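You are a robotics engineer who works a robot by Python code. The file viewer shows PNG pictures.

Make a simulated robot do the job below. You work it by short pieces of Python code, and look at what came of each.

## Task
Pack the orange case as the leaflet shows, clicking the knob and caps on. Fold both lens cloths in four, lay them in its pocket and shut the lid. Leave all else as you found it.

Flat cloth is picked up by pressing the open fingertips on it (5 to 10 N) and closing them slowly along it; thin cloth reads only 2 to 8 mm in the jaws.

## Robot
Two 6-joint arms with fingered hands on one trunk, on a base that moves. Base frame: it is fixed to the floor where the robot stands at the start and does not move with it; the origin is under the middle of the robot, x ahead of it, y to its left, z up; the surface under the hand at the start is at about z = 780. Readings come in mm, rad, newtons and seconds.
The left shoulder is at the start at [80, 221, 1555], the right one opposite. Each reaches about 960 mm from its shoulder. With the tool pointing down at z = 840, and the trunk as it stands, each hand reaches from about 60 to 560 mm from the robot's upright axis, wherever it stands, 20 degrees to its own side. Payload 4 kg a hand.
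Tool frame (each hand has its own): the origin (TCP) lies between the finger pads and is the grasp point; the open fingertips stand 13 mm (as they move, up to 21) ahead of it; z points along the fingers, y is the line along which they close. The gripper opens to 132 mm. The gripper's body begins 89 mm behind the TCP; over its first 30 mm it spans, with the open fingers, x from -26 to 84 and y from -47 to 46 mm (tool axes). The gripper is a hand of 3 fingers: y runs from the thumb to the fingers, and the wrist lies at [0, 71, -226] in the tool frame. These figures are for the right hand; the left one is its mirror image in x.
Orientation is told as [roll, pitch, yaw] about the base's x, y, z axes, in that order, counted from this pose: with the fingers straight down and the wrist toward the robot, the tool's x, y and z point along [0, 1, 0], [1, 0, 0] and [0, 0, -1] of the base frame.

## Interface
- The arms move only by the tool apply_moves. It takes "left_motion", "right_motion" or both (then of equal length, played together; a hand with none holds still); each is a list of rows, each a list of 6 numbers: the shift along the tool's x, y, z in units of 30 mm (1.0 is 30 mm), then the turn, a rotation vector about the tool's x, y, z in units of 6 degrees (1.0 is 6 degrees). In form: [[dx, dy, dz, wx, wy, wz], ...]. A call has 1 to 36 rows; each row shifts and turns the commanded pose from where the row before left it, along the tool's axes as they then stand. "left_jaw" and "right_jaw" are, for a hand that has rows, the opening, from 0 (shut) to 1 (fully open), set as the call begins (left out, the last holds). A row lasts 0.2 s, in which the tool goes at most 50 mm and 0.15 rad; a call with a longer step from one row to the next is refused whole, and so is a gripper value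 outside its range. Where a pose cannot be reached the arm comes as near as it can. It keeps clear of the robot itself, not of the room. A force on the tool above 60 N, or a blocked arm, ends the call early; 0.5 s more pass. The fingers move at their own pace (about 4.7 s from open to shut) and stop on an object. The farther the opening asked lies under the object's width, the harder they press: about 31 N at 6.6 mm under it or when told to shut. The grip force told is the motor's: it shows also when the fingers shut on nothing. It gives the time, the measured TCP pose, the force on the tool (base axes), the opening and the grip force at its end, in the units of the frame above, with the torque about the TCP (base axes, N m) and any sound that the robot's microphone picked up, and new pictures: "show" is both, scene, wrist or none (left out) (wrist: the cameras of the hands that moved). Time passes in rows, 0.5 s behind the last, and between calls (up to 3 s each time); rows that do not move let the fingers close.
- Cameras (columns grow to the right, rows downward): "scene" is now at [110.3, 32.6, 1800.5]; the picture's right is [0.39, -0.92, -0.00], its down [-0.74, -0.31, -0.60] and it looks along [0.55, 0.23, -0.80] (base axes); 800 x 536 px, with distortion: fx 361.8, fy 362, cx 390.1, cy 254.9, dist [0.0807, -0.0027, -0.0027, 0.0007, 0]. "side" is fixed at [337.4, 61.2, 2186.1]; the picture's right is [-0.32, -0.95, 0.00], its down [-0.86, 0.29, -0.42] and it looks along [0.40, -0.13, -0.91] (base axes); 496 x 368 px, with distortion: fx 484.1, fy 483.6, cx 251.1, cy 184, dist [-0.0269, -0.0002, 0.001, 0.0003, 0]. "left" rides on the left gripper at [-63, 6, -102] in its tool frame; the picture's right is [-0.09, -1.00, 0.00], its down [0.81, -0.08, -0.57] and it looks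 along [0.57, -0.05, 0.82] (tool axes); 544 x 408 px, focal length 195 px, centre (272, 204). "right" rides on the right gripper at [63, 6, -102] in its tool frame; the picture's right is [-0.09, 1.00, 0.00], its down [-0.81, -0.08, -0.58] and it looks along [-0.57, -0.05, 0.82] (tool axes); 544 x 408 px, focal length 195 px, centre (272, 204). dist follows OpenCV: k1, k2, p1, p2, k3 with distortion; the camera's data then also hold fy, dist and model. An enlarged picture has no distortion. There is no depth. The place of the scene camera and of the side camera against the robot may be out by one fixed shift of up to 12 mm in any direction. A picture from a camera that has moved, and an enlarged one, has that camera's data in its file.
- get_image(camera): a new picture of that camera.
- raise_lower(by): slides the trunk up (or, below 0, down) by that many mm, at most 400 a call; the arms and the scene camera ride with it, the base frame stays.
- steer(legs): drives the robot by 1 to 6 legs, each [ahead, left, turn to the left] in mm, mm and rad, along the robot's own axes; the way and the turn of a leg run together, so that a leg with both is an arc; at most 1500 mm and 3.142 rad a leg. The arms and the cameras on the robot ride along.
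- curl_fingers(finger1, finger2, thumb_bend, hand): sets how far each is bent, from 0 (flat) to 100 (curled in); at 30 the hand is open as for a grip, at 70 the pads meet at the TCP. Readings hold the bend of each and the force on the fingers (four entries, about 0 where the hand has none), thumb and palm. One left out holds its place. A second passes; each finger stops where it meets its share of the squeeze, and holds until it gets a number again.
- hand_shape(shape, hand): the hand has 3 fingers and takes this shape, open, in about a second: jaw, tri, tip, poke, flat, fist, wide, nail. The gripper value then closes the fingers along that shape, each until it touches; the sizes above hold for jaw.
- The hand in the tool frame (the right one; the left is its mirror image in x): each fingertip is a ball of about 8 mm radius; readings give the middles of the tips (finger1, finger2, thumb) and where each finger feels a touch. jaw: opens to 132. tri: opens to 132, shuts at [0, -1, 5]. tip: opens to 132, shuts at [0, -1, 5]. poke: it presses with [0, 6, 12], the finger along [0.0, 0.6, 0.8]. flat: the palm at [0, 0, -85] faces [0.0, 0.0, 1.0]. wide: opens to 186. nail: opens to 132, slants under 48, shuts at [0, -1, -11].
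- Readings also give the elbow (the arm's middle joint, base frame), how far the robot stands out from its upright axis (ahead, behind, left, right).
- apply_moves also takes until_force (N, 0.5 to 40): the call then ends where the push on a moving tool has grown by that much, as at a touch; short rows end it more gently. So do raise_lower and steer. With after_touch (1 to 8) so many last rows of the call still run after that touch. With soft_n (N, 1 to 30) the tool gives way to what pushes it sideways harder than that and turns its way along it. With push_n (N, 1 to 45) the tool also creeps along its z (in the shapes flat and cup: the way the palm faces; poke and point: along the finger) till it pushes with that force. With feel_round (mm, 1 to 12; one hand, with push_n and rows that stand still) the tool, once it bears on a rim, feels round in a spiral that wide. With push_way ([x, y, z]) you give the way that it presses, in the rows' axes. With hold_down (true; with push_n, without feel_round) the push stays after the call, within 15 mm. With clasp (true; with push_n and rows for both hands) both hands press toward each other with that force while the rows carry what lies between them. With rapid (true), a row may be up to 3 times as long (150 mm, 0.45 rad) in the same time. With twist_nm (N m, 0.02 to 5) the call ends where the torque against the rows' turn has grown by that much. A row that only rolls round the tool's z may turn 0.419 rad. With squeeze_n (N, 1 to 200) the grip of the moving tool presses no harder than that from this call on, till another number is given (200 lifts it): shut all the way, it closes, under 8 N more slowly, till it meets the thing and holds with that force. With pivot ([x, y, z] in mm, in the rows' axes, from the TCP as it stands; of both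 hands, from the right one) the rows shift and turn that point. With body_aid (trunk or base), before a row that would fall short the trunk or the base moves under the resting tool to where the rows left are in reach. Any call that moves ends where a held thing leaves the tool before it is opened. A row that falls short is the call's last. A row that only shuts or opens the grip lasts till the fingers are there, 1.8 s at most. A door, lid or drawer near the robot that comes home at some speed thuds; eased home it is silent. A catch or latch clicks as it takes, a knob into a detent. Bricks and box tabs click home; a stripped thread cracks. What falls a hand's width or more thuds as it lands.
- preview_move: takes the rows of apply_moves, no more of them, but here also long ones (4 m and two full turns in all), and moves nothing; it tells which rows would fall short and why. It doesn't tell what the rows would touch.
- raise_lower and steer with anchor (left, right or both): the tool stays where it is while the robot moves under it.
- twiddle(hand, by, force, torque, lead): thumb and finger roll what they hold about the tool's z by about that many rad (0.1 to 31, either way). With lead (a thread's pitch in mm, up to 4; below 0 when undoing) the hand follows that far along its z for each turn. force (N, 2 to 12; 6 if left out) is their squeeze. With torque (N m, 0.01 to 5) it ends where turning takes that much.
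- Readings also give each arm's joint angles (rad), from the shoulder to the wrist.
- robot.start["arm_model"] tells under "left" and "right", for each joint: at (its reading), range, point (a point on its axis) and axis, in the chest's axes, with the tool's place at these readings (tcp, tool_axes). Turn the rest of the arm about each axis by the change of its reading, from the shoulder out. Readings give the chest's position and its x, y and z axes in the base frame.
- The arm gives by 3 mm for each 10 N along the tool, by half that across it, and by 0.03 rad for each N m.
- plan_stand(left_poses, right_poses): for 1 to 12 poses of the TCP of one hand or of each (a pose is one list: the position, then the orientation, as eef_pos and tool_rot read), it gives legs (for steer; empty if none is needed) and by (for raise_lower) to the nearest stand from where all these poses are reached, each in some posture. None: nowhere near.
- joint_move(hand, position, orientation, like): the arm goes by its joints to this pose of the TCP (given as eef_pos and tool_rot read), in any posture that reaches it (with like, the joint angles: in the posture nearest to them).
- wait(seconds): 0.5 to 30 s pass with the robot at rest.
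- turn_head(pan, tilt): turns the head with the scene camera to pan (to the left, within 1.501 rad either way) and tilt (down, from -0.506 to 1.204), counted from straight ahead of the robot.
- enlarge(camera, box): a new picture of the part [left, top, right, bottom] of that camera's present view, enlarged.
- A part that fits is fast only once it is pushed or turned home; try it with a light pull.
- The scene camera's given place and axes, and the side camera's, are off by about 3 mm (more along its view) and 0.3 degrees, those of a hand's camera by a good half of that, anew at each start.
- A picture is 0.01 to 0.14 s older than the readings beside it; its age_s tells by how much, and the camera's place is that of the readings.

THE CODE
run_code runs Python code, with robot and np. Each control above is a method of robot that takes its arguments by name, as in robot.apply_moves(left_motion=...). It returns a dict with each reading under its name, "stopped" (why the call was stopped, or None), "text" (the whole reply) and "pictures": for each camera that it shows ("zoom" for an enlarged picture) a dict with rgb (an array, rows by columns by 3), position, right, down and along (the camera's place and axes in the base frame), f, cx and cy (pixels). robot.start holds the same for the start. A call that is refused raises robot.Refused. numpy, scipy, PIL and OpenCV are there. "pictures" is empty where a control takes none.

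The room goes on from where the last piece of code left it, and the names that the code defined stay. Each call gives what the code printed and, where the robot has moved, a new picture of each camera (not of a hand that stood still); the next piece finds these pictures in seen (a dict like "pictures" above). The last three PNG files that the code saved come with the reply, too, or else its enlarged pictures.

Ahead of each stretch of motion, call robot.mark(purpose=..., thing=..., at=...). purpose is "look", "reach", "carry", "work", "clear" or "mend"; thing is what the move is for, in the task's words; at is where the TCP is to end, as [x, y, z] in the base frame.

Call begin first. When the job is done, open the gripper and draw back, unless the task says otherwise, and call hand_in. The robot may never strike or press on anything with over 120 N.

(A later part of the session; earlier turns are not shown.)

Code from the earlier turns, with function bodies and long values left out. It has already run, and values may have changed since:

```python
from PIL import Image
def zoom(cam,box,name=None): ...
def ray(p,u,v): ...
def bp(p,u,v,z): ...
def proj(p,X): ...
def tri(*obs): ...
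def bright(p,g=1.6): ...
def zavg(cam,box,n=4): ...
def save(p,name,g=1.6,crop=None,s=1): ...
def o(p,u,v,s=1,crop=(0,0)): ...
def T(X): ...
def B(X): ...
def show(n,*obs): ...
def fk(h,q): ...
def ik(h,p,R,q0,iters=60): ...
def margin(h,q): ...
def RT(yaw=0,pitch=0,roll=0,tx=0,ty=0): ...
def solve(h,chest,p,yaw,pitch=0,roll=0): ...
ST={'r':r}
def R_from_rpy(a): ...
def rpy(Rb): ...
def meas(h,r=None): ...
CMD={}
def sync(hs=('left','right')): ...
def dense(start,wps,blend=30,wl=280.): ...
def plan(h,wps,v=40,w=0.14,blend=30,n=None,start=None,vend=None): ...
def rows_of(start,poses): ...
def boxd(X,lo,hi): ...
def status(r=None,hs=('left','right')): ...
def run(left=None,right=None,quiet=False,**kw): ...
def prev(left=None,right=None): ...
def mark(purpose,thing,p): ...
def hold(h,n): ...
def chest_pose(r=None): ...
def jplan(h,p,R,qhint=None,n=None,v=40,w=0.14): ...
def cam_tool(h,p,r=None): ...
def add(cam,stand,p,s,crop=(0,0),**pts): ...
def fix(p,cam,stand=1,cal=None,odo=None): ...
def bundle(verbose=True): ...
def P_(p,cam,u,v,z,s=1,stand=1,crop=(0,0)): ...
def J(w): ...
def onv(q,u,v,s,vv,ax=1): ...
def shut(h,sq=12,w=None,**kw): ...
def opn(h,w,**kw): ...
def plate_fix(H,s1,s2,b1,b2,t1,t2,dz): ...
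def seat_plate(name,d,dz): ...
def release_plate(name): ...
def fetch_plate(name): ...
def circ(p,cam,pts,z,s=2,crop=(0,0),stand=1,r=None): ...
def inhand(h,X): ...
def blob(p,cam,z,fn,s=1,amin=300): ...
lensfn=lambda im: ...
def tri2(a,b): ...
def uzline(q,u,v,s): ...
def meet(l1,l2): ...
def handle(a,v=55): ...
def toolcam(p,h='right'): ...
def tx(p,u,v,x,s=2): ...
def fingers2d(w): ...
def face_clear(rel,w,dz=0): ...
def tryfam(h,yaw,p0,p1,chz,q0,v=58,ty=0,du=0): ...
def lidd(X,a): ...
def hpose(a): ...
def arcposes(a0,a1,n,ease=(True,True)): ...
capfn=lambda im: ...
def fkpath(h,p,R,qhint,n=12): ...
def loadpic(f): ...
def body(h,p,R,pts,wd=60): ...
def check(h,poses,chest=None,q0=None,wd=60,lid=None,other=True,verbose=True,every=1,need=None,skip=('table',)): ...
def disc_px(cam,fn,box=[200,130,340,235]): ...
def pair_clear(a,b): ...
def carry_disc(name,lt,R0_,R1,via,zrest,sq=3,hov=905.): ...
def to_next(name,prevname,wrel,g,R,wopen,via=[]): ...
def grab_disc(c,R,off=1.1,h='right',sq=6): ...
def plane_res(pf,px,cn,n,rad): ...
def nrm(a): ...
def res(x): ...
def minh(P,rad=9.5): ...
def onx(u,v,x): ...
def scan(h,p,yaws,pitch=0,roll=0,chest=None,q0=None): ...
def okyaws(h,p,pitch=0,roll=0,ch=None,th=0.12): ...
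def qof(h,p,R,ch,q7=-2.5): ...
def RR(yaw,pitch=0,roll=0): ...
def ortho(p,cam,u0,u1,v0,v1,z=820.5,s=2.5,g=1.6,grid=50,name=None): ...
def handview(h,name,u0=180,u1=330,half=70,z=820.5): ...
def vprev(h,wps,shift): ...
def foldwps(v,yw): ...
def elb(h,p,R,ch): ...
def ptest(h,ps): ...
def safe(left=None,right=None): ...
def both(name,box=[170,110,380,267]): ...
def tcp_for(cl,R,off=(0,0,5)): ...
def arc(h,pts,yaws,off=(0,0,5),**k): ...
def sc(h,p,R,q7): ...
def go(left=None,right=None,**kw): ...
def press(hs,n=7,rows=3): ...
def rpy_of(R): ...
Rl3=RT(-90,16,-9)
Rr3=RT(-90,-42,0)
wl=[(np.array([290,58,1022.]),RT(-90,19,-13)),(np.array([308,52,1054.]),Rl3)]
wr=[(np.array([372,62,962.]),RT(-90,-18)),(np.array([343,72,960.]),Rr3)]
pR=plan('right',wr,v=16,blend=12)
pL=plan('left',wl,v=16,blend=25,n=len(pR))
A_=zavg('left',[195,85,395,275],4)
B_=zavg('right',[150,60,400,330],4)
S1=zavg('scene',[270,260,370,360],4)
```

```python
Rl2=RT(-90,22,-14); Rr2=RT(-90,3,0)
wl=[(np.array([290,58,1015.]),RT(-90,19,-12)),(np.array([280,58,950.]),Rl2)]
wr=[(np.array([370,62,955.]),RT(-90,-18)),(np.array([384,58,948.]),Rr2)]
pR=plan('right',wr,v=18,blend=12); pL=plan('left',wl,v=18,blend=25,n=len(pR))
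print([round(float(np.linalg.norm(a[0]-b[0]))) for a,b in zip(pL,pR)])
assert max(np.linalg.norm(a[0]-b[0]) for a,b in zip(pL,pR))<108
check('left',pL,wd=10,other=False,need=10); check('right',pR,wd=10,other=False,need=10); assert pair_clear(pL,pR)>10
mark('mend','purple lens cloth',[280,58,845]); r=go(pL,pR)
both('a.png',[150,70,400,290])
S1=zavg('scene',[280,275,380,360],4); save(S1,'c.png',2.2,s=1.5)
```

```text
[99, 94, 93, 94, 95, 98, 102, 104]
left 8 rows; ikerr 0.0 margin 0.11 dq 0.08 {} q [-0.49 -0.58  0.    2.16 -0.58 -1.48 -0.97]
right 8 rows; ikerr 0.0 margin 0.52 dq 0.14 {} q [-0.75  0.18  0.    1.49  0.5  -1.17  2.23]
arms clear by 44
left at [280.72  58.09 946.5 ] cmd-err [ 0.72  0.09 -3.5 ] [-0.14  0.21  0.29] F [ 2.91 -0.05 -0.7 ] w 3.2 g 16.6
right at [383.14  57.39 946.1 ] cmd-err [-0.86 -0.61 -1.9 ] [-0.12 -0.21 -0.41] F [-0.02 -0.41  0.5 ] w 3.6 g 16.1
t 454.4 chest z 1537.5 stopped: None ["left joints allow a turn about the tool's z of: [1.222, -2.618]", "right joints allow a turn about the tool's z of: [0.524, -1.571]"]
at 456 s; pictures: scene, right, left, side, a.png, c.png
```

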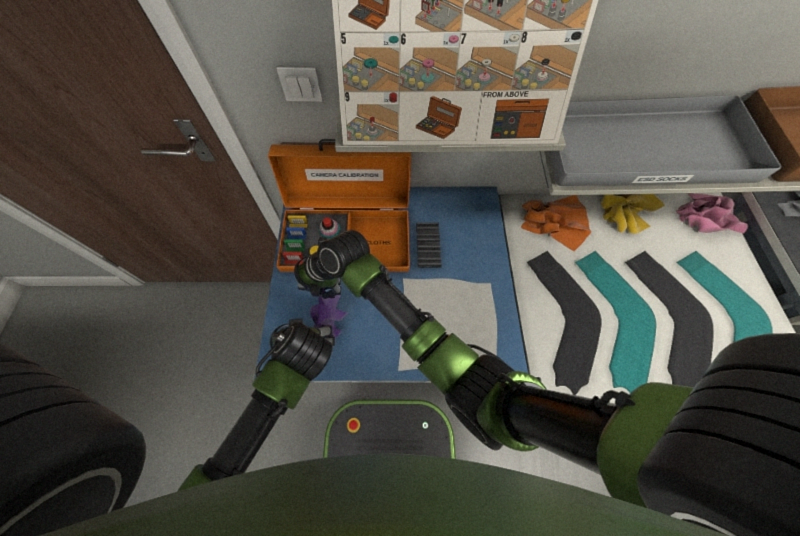

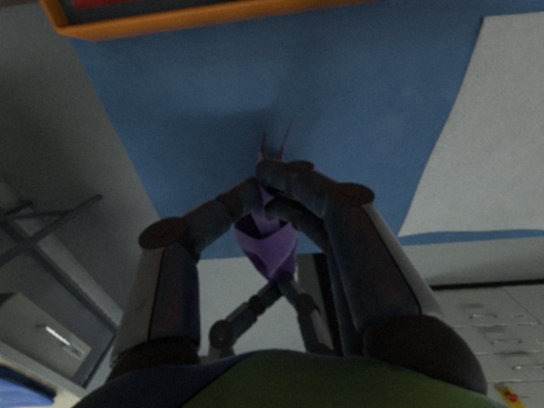

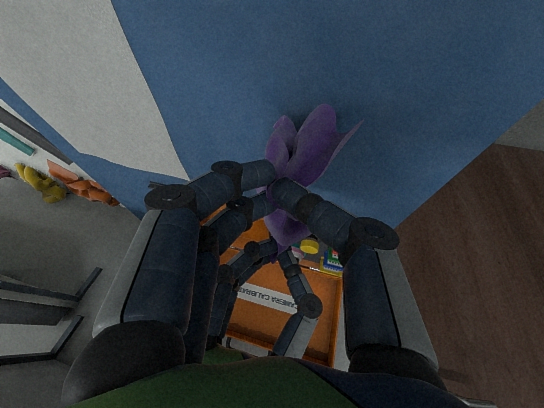

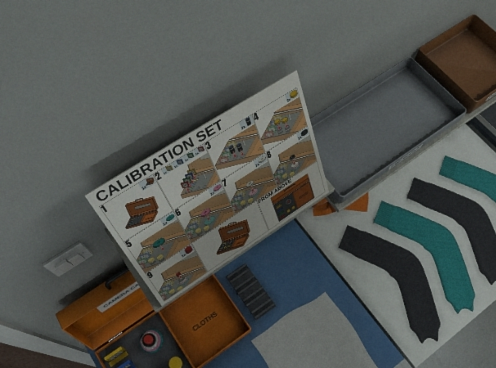

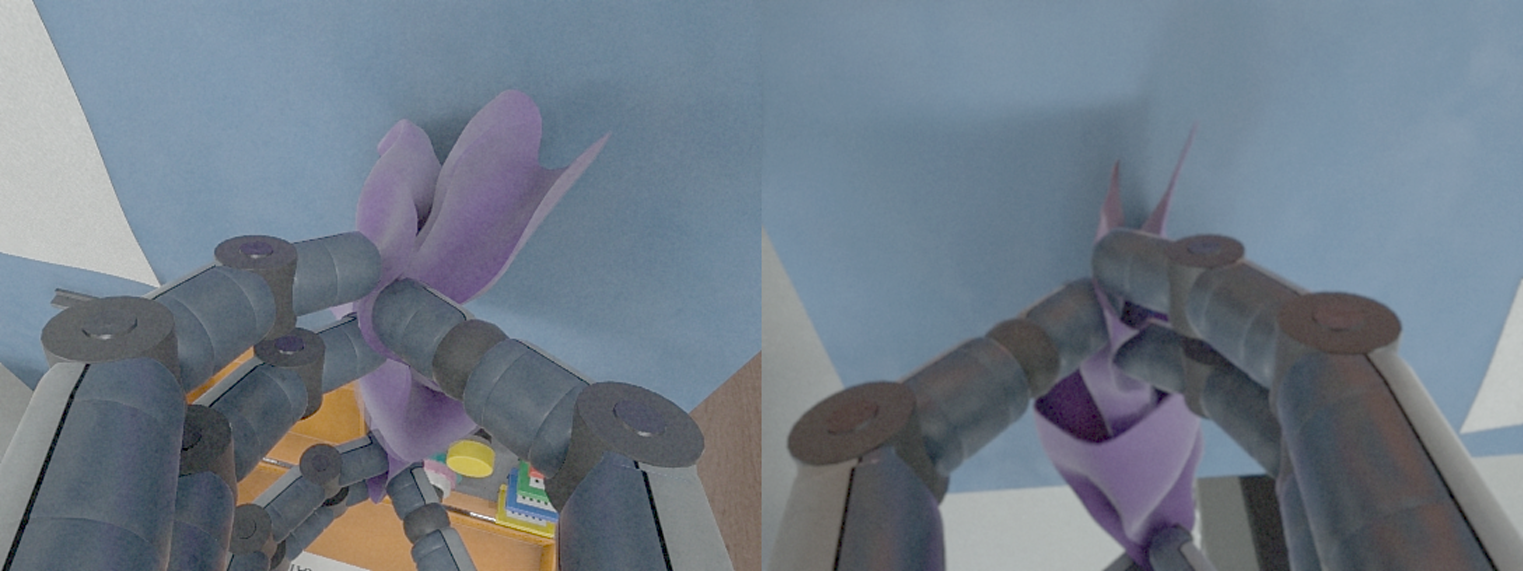

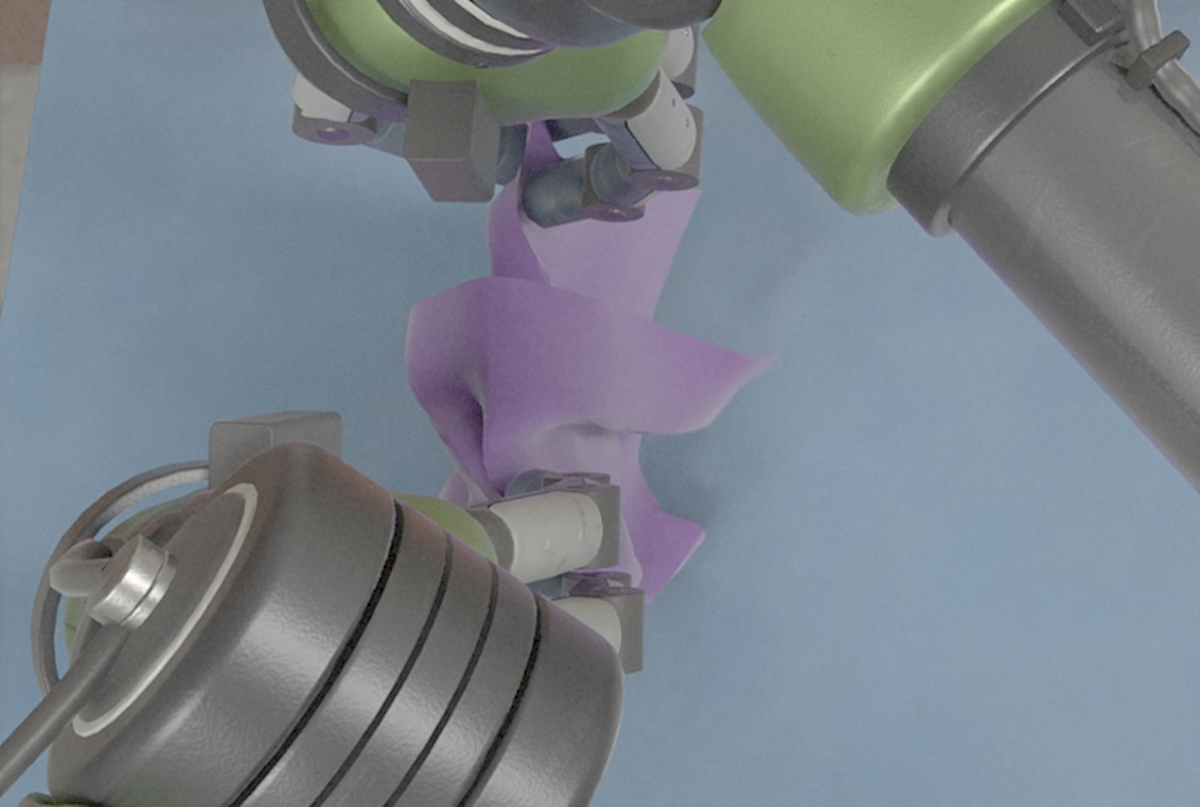

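```python
status()
p=robot.get_image(camera='scene')
print(p.keys())
```

```text
left at [280.72  58.09 946.5 ] cmd-err [ 0.72  0.09 -3.5 ] [-0.14  0.21  0.29] F [ 2.91 -0.05 -0.7 ] w 3.2 g 16.6
right at [383.14  57.39 946.1 ] cmd-err [-0.86 -0.61 -1.9 ] [-0.12 -0.21 -0.41] F [-0.02 -0.41  0.5 ] w 3.6 g 16.1
t 454.4 chest z 1537.5 stopped: None ["left joints allow a turn about the tool's z of: [1.222, -2.618]", "right joints allow a turn about the tool's z of: [0.524, -1.571]"]
dict_keys(['stopped', 'text', 'taken', 'pictures'])
at 459 s; pictures: none, as the robot has not moved
```

```python
import inspect
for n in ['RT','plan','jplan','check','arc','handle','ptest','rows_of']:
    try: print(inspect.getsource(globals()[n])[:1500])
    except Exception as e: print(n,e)
S=zavg('scene',[230,190,540,398],3); save(S,'a.png',1.5)
D=zavg('side',[60,130,420,368],3); save(D,'b.png',1.5)
both('c.png',[100,40,444,298])
```

```text
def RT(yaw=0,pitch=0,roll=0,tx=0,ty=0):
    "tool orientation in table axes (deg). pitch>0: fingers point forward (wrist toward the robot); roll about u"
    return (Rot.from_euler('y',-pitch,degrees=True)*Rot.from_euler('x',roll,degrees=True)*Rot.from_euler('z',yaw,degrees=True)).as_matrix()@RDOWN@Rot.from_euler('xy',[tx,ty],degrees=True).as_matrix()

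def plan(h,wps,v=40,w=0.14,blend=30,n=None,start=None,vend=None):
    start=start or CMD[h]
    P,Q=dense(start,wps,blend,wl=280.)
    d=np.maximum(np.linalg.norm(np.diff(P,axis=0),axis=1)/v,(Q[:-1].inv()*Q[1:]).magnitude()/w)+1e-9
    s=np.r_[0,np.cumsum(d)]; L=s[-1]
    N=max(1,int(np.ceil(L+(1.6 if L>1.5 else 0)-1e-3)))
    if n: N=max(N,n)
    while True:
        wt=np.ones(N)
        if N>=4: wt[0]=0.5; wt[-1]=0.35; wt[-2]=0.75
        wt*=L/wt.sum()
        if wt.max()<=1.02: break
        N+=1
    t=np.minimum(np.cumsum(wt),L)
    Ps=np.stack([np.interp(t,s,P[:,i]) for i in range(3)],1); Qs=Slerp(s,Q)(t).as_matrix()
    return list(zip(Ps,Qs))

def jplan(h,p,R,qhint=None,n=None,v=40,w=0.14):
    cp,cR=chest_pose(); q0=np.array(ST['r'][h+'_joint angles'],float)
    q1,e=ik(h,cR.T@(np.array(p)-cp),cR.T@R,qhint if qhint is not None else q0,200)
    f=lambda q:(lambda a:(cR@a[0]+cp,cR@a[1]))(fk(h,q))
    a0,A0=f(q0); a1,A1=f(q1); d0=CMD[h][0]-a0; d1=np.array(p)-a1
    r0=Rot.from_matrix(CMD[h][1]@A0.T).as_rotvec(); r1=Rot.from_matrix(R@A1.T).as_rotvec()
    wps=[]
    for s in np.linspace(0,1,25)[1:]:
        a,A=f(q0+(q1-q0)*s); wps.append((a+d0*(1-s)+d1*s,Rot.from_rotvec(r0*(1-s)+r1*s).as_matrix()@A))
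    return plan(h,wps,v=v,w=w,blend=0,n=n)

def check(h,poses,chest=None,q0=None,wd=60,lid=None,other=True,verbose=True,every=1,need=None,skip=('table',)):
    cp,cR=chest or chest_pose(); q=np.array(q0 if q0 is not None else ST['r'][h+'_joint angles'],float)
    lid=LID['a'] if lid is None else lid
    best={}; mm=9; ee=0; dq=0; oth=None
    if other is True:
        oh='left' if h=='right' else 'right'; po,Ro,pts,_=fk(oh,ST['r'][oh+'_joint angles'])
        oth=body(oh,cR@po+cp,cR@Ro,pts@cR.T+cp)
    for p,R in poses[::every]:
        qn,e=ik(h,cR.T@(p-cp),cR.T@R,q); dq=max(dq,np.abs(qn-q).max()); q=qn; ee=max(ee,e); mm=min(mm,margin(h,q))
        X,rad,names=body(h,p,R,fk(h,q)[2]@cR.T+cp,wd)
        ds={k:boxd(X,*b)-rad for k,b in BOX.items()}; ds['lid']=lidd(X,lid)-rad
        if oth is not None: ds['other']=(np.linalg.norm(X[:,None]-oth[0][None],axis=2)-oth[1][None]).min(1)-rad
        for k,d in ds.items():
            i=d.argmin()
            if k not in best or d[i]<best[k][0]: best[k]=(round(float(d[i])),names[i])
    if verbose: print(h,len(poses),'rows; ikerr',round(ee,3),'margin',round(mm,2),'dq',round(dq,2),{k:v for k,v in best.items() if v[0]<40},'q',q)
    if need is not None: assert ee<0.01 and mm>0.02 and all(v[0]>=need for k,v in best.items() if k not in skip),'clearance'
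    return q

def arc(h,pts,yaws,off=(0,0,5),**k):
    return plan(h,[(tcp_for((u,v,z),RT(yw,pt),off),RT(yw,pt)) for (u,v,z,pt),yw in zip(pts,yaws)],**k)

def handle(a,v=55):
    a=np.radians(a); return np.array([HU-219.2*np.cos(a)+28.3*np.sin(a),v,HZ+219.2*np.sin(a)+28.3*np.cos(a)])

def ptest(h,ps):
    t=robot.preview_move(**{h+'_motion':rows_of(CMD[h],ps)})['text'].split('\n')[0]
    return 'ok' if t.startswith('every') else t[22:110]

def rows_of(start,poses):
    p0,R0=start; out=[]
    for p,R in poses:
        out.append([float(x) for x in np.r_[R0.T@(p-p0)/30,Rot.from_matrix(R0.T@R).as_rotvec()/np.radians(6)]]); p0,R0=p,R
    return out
at 463 s; pictures: a.png, b.png, c.png
```

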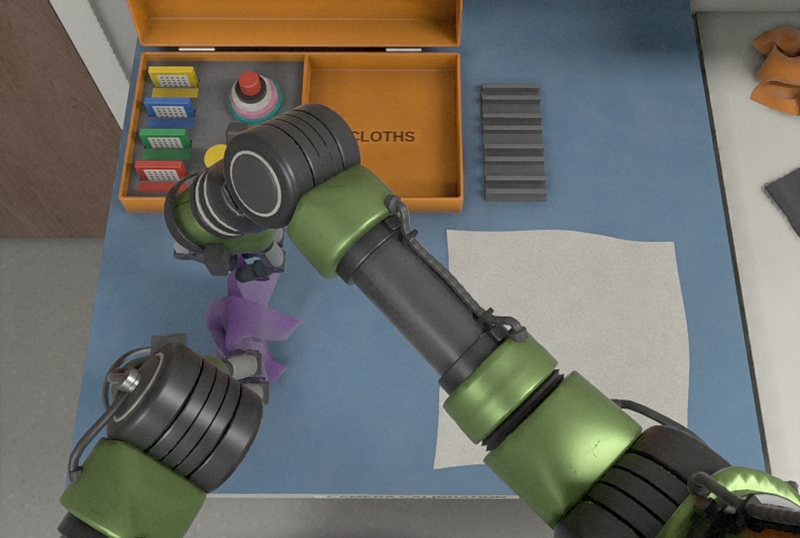

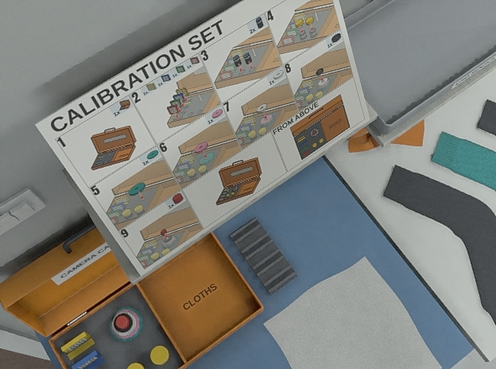

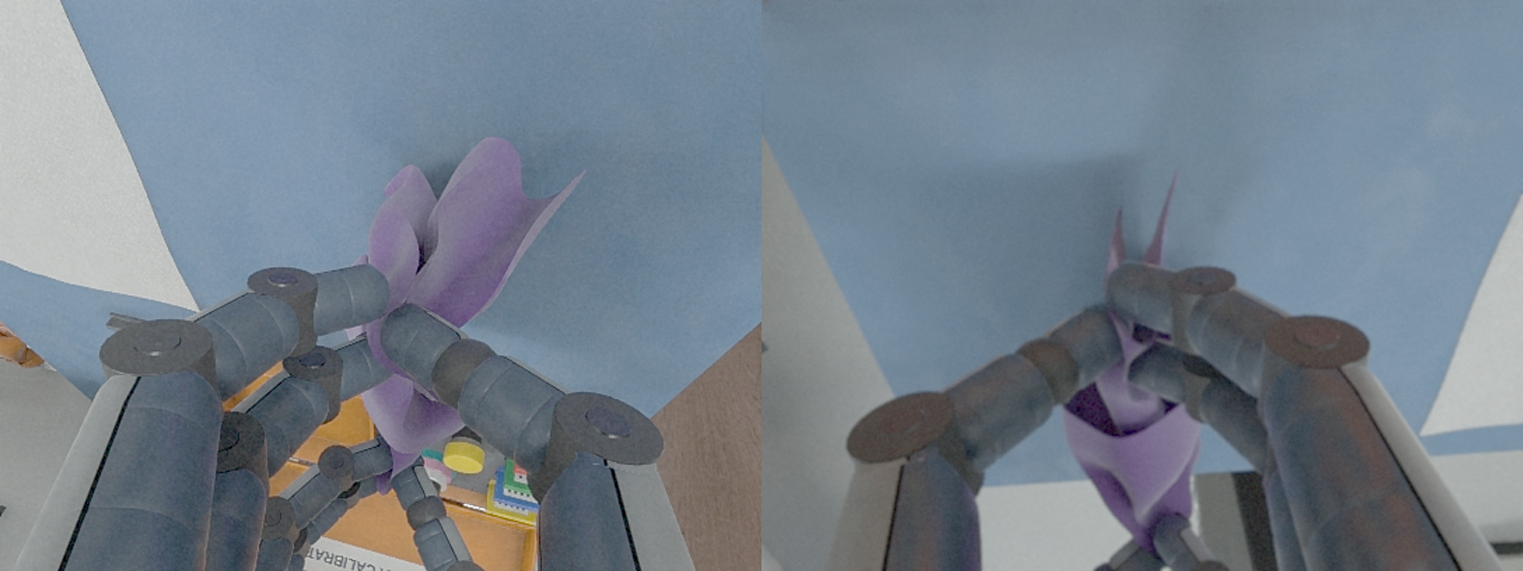

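```python
S=zavg('scene',[280,275,390,357],4); save(S,'a.png',2.2)
a=bright(zavg('left',[200,70,400,290],3),2.2); b=bright(zavg('right',[190,80,360,300],3),2.2)
Image.fromarray(a).save('b.png'); Image.fromarray(b).save('c.png')
print(ST['r']['text'])
```

```text
time_s: 454.4
left_eef_pos: [251.7, 137.2, 946.5]
left_tool_rot: [0.391, -0.229, -1.363]
left_wrist_force: [2.8, 0.8, -0.7]
left_wrist_torque: [-0.11, 0.34, -0.01]
left_gripper_width: 3.2
left_grasp_force: 16.6
left_shape: jaw
left_bend: [71.0, 72.0, 69.0]
left_finger forces: [0.1, 0.1, 0.1, 0.0, 0.0, 0.0]
left_fingertips: [[-11.7, 8.4, 3.1], [12.2, 2.8, 6.2], [0.2, -8.4, 2.4]]
left_joint angles: [-0.494, -0.585, 0.0, 2.155, -0.578, -1.485, -0.962]
left_elbow: [-164.0, 163.0, 1204.0]
right_eef_pos: [349.9, 166.3, 946.1]
right_tool_rot: [0.056, -0.002, -1.283]
right_wrist_force: [0.1, -0.4, 0.5]
right_wrist_torque: [0.03, 0.07, 0.01]
right_gripper_width: 3.6
right_grasp_force: 16.1
right_shape: jaw
right_bend: [74.0, 74.0, 65.0]
right_finger forces: [0.1, 0.0, 0.0, 0.1, 0.0, 0.1]
right_fingertips: [[12.3, -2.4, 3.8], [-11.7, 0.6, 2.8], [-0.6, -12.2, 1.8]]
right_joint angles: [-0.756, 0.169, 0.0, 1.506, 0.49, -1.164, 2.239]
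right_elbow: [187.0, -205.0, 1174.0]
left joints allow a turn about the tool's z of: [1.222, -2.618]
right joints allow a turn about the tool's z of: [0.524, -1.571]
trunk travel left (down, up): [-790.0, 50.0]
robot x, y, heading: [-4.4, -103.4, 0.3]
stands out: [500.0, 290.0, 380.0, 320.0]
chest position: [-2.7, -103.6, 1537.5]
chest axes: [[0.9558, 0.2939, -0.001], [-0.2939, 0.9558, -0.0008], [0.0007, 0.001, 1.0]]
head pan, tilt: [-0.002, 1.098]
at 468 s; pictures: a.png, b.png, c.png
```

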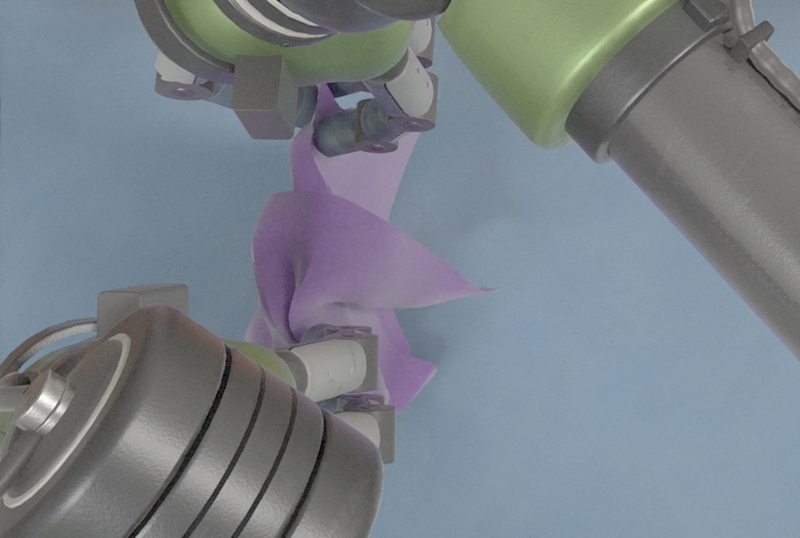

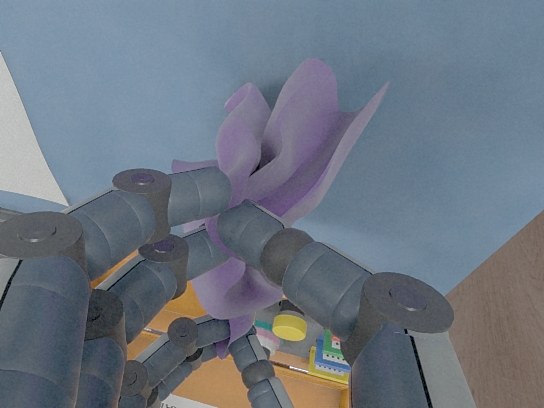

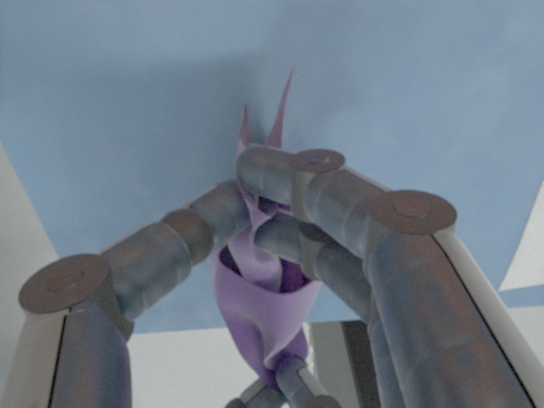

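```python
pl,Rl=CMD['left']; pr,Rr=CMD['right']
mark('mend','purple lens cloth',(280,58,846))
L=plan('left',[(np.array([279,58,895.]),Rl)],v=14); R_=plan('right',[(np.array([385,58,893.]),Rr)],v=14,n=len(L))
check('left',L,other=False);check('right',R_,other=False); pair_clear(L,R_)
r=go(L,R_)
S=zavg('scene',[260,260,410,372],3); save(S,'a.png',2.0)
both('c.png',[100,40,444,298])
```

```text
left 6 rows; ikerr 0.0 margin 0.42 dq 0.04 {} q [-0.49 -0.56  0.    1.99 -0.59 -1.36 -0.89]
right 6 rows; ikerr 0.0 margin 0.78 dq 0.04 {} q [-0.75  0.2   0.    1.31  0.54 -1.03  2.13]
arms clear by 63
left at [279.66  58.73 891.8 ] cmd-err [ 0.66  0.73 -3.2 ] [-0.14  0.21  0.29] F [ 3.19  0.18 -1.4 ] w 0.8 g 15.4
right at [384.94  57.15 890.6 ] cmd-err [-0.06 -0.85 -2.4 ] [-0.12 -0.21 -0.41] F [-0.62 -0.33  0.1 ] w 3.6 g 16.5
t 469.4 chest z 1537.5 stopped: None ["left joints allow a turn about the tool's z of: [1.396, -2.618]", "right joints allow a turn about the tool's z of: [0.524, -3.84]"]
at 470 s; pictures: scene, right, left, side, a.png, c.png
```

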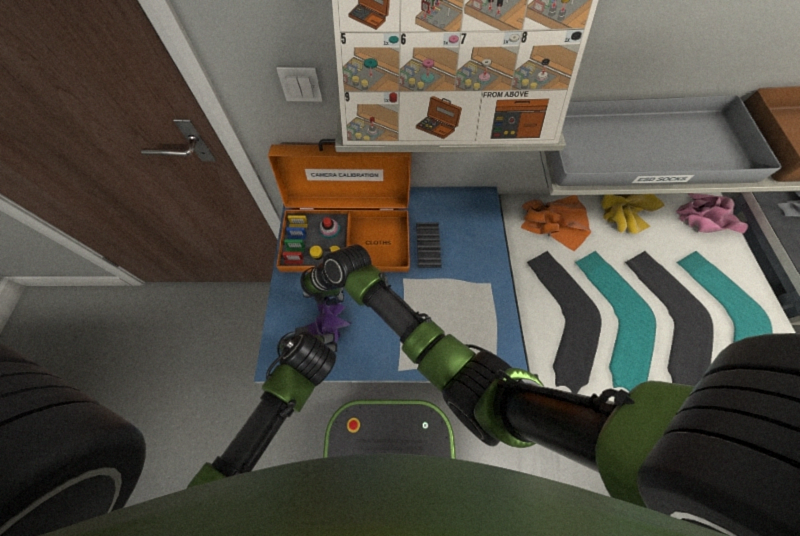

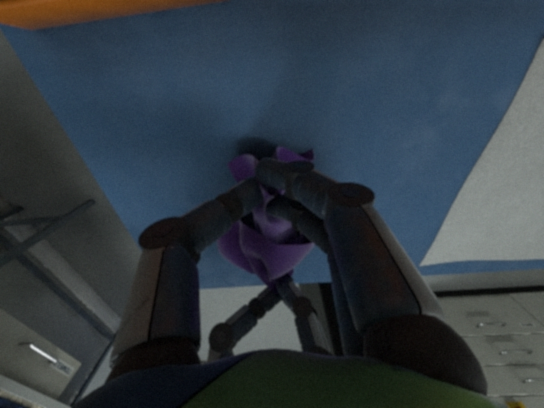

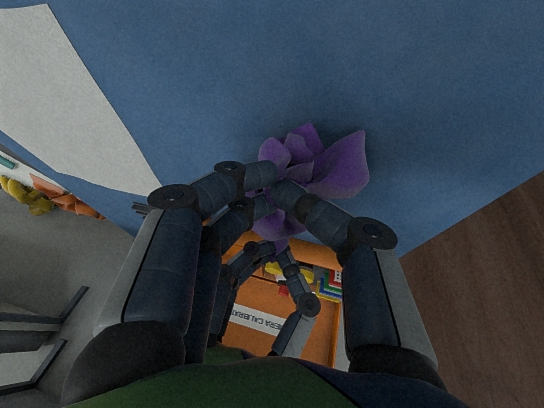

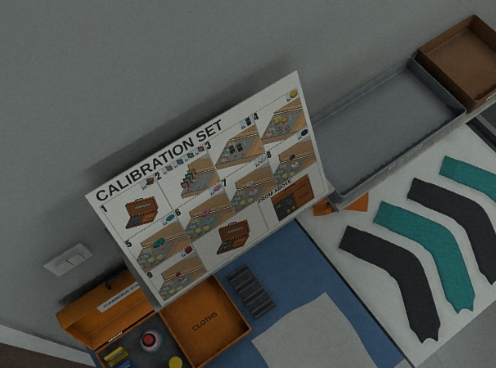

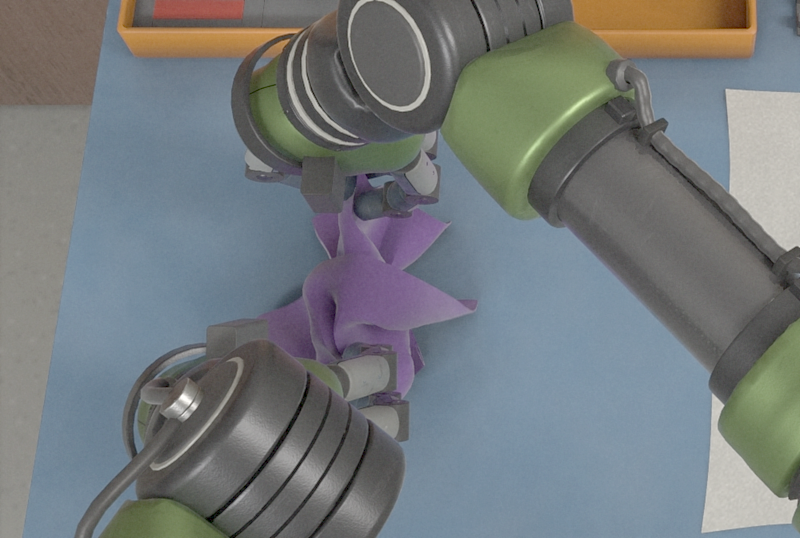

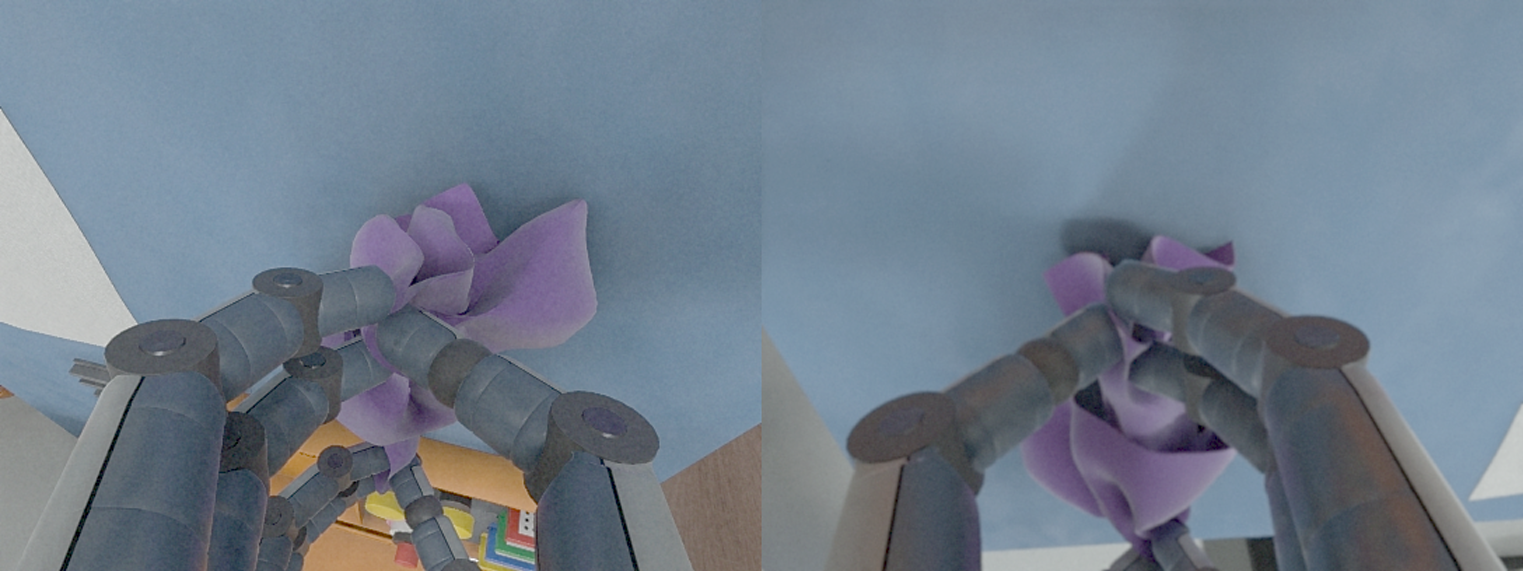

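```python
pl,Rl=CMD['left']; pr,Rr=CMD['right']
mark('mend','purple lens cloth',(280,118,848))
L=plan('left',[(np.array([277,92,880.]),Rl),(np.array([277,118,850.]),Rl)],v=16); R_=plan('right',[(np.array([387,92,878.]),Rr),(np.array([387,118,848.]),Rr)],v=16,n=len(L))
check('left',L,other=False);check('right',R_,other=False); pair_clear(L,R_)
r=go(L,R_)
S=zavg('scene',[250,260,400,372],3); save(S,'a.png',2.0)
ortho(S,'scene',190,490,-60,240,z=823,s=2.5,g=2,name='b.png')
both('c.png',[100,40,444,298])
```

```text
left 7 rows; ikerr 0.0 margin 0.57 dq 0.07 {'table': (7, 'tip')} q [-0.13 -0.57  0.    1.85 -0.58 -1.04 -1.12]
right 7 rows; ikerr 0.0 margin 0.87 dq 0.08 {'table': (12, 'tip')} q [-0.83  0.39  0.    0.9   0.6  -0.8   2.07]
arms clear by 65
left at [276.93 118.19 847.5 ] cmd-err [-0.07  0.19 -2.5 ] [-0.15  0.1   0.2 ] F [ 6.77 -0.07  1.8 ] w 0.8 g 16.5
right at [386.66 117.14 845.2 ] cmd-err [-0.34 -0.86 -2.8 ] [-0.12 -0.21 -0.3 ] F [-2.45 -0.51  0.5 ] w 3.6 g 15.9
t 472.6 chest z 1537.5 stopped: None ["left joints allow a turn about the tool's z of: [0.873, -3.142]", "right joints allow a turn about the tool's z of: [0.524, -0.873]"]
at 474 s; pictures: scene, right, left, side, a.png, b.png, c.png
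```

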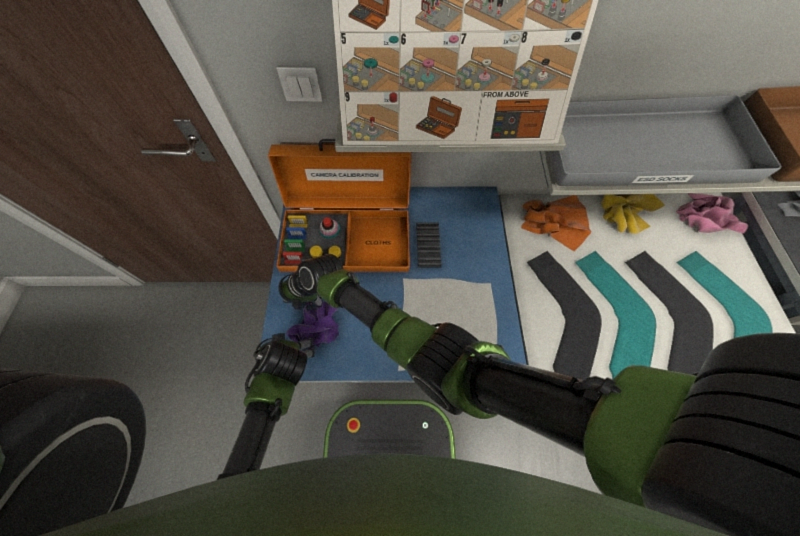

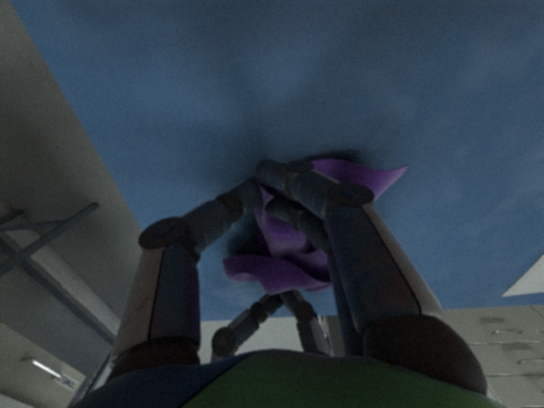

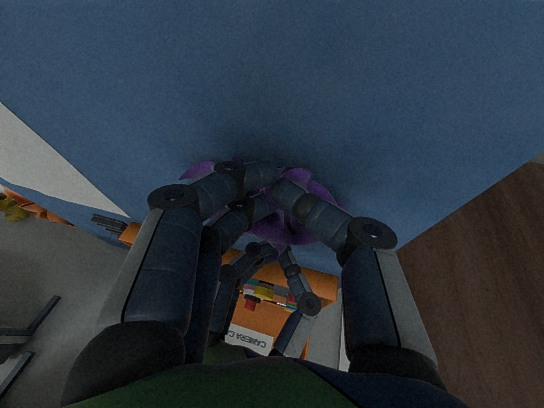

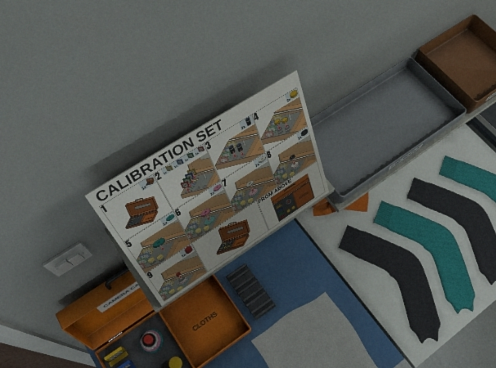

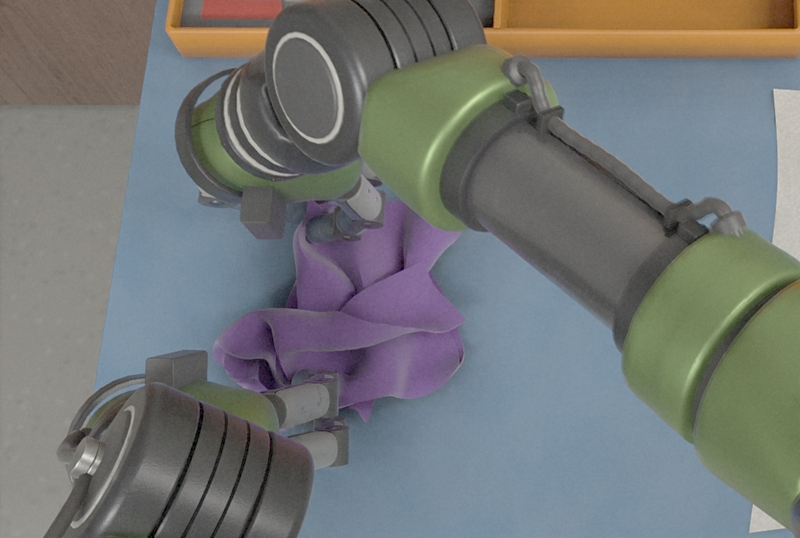

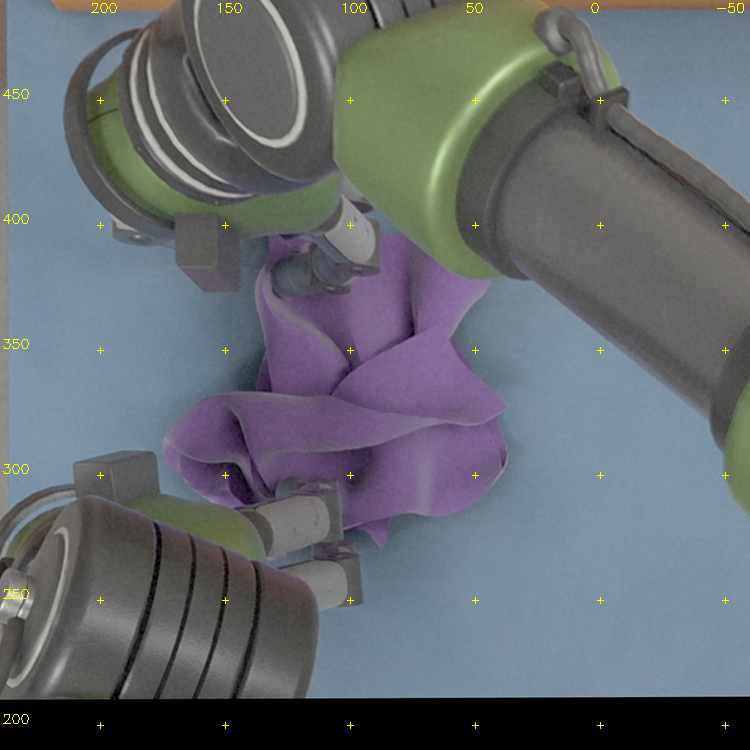

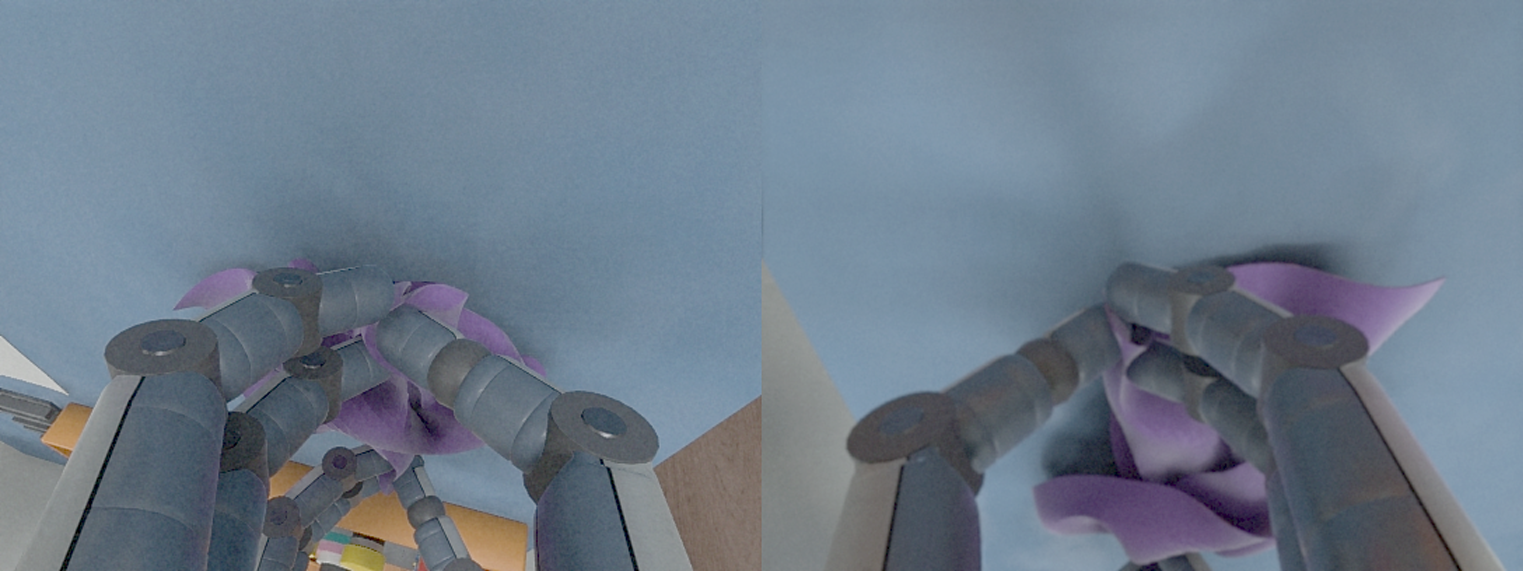

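```python
pl,Rl=CMD['left']; pr,Rr=CMD['right']
mark('mend','purple lens cloth',(262,80,910))
r=run(hold('left',5),hold('right',5),left_jaw=J(30),right_jaw=J(30))
L=plan('left',[(np.array([270,118,895.]),Rl),(np.array([262,85,912.]),RT(-90,22,-8))],v=26); R_=plan('right',[(np.array([392,117,900.]),Rr),(np.array([400,10,905.]),Rr)],v=30,n=len(L))
L=plan('left',[(np.array([270,118,895.]),Rl),(np.array([262,85,912.]),RT(-90,22,-8))],v=26,n=len(R_))
check('left',L,other=False);check('right',R_,other=False); pair_clear(L,R_)
r=go(L,R_)
S=zavg('scene',[260,275,390,372],4); save(S,'a.png',2.0)
ortho(S,'scene',230,430,-10,200,z=828,s=4,g=2.2,name='b.png')
both('c.png',[100,100,444,358])
```

```text
left at [276.51 118.21 847.1 ] cmd-err [-0.49  0.21 -2.9 ] [-0.13  0.32  0.27] F [ 3.49 -0.22 -0.1 ] w 20.8 g 1.0
right at [386.94 117.37 845.4 ] cmd-err [-0.06 -0.63 -2.6 ] [-0.12 -0.21 -0.41] F [ 0.2  -0.37  0.2 ] w 32.0 g 0.1
t 476.6 chest z 1537.5 stopped: None ["left joints allow a turn about the tool's z of: [0.873, -3.142]", "right joints allow a turn about the tool's z of: [0.524, -0.873]"]
left 7 rows; ikerr 0.0 margin 0.51 dq 0.15 {'table': (14, 'tip')} q [-0.53 -0.61  0.    2.05 -0.67 -1.46 -0.86]
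right 7 rows; ikerr 0.0 margin 0.83 dq 0.12 {'table': (26, 'tip')} q [-0.64  0.14  0.    1.42  0.57 -1.13  2.06]
arms clear by 70
left at [262.01  85.62 909.2 ] cmd-err [ 0.01  0.62 -2.8 ] [0.15 0.18 0.06] F [ 2.5  -0.03 -1.5 ] w 30.4 g 0.0
right at [399.71   9.08 902.6 ] cmd-err [-0.29 -0.92 -2.4 ] [-0.   -0.32 -0.41] F [-0.74 -0.72  0.1 ] w 32.0 g 0.0
t 478.6 chest z 1537.5 stopped: None ["left joints allow a turn about the tool's z of: [1.396, -2.269]", "right joints allow a turn about the tool's z of: [0.698, -1.745]"]
at 479 s; pictures: scene, right, left, side, a.png, b.png, c.png
```

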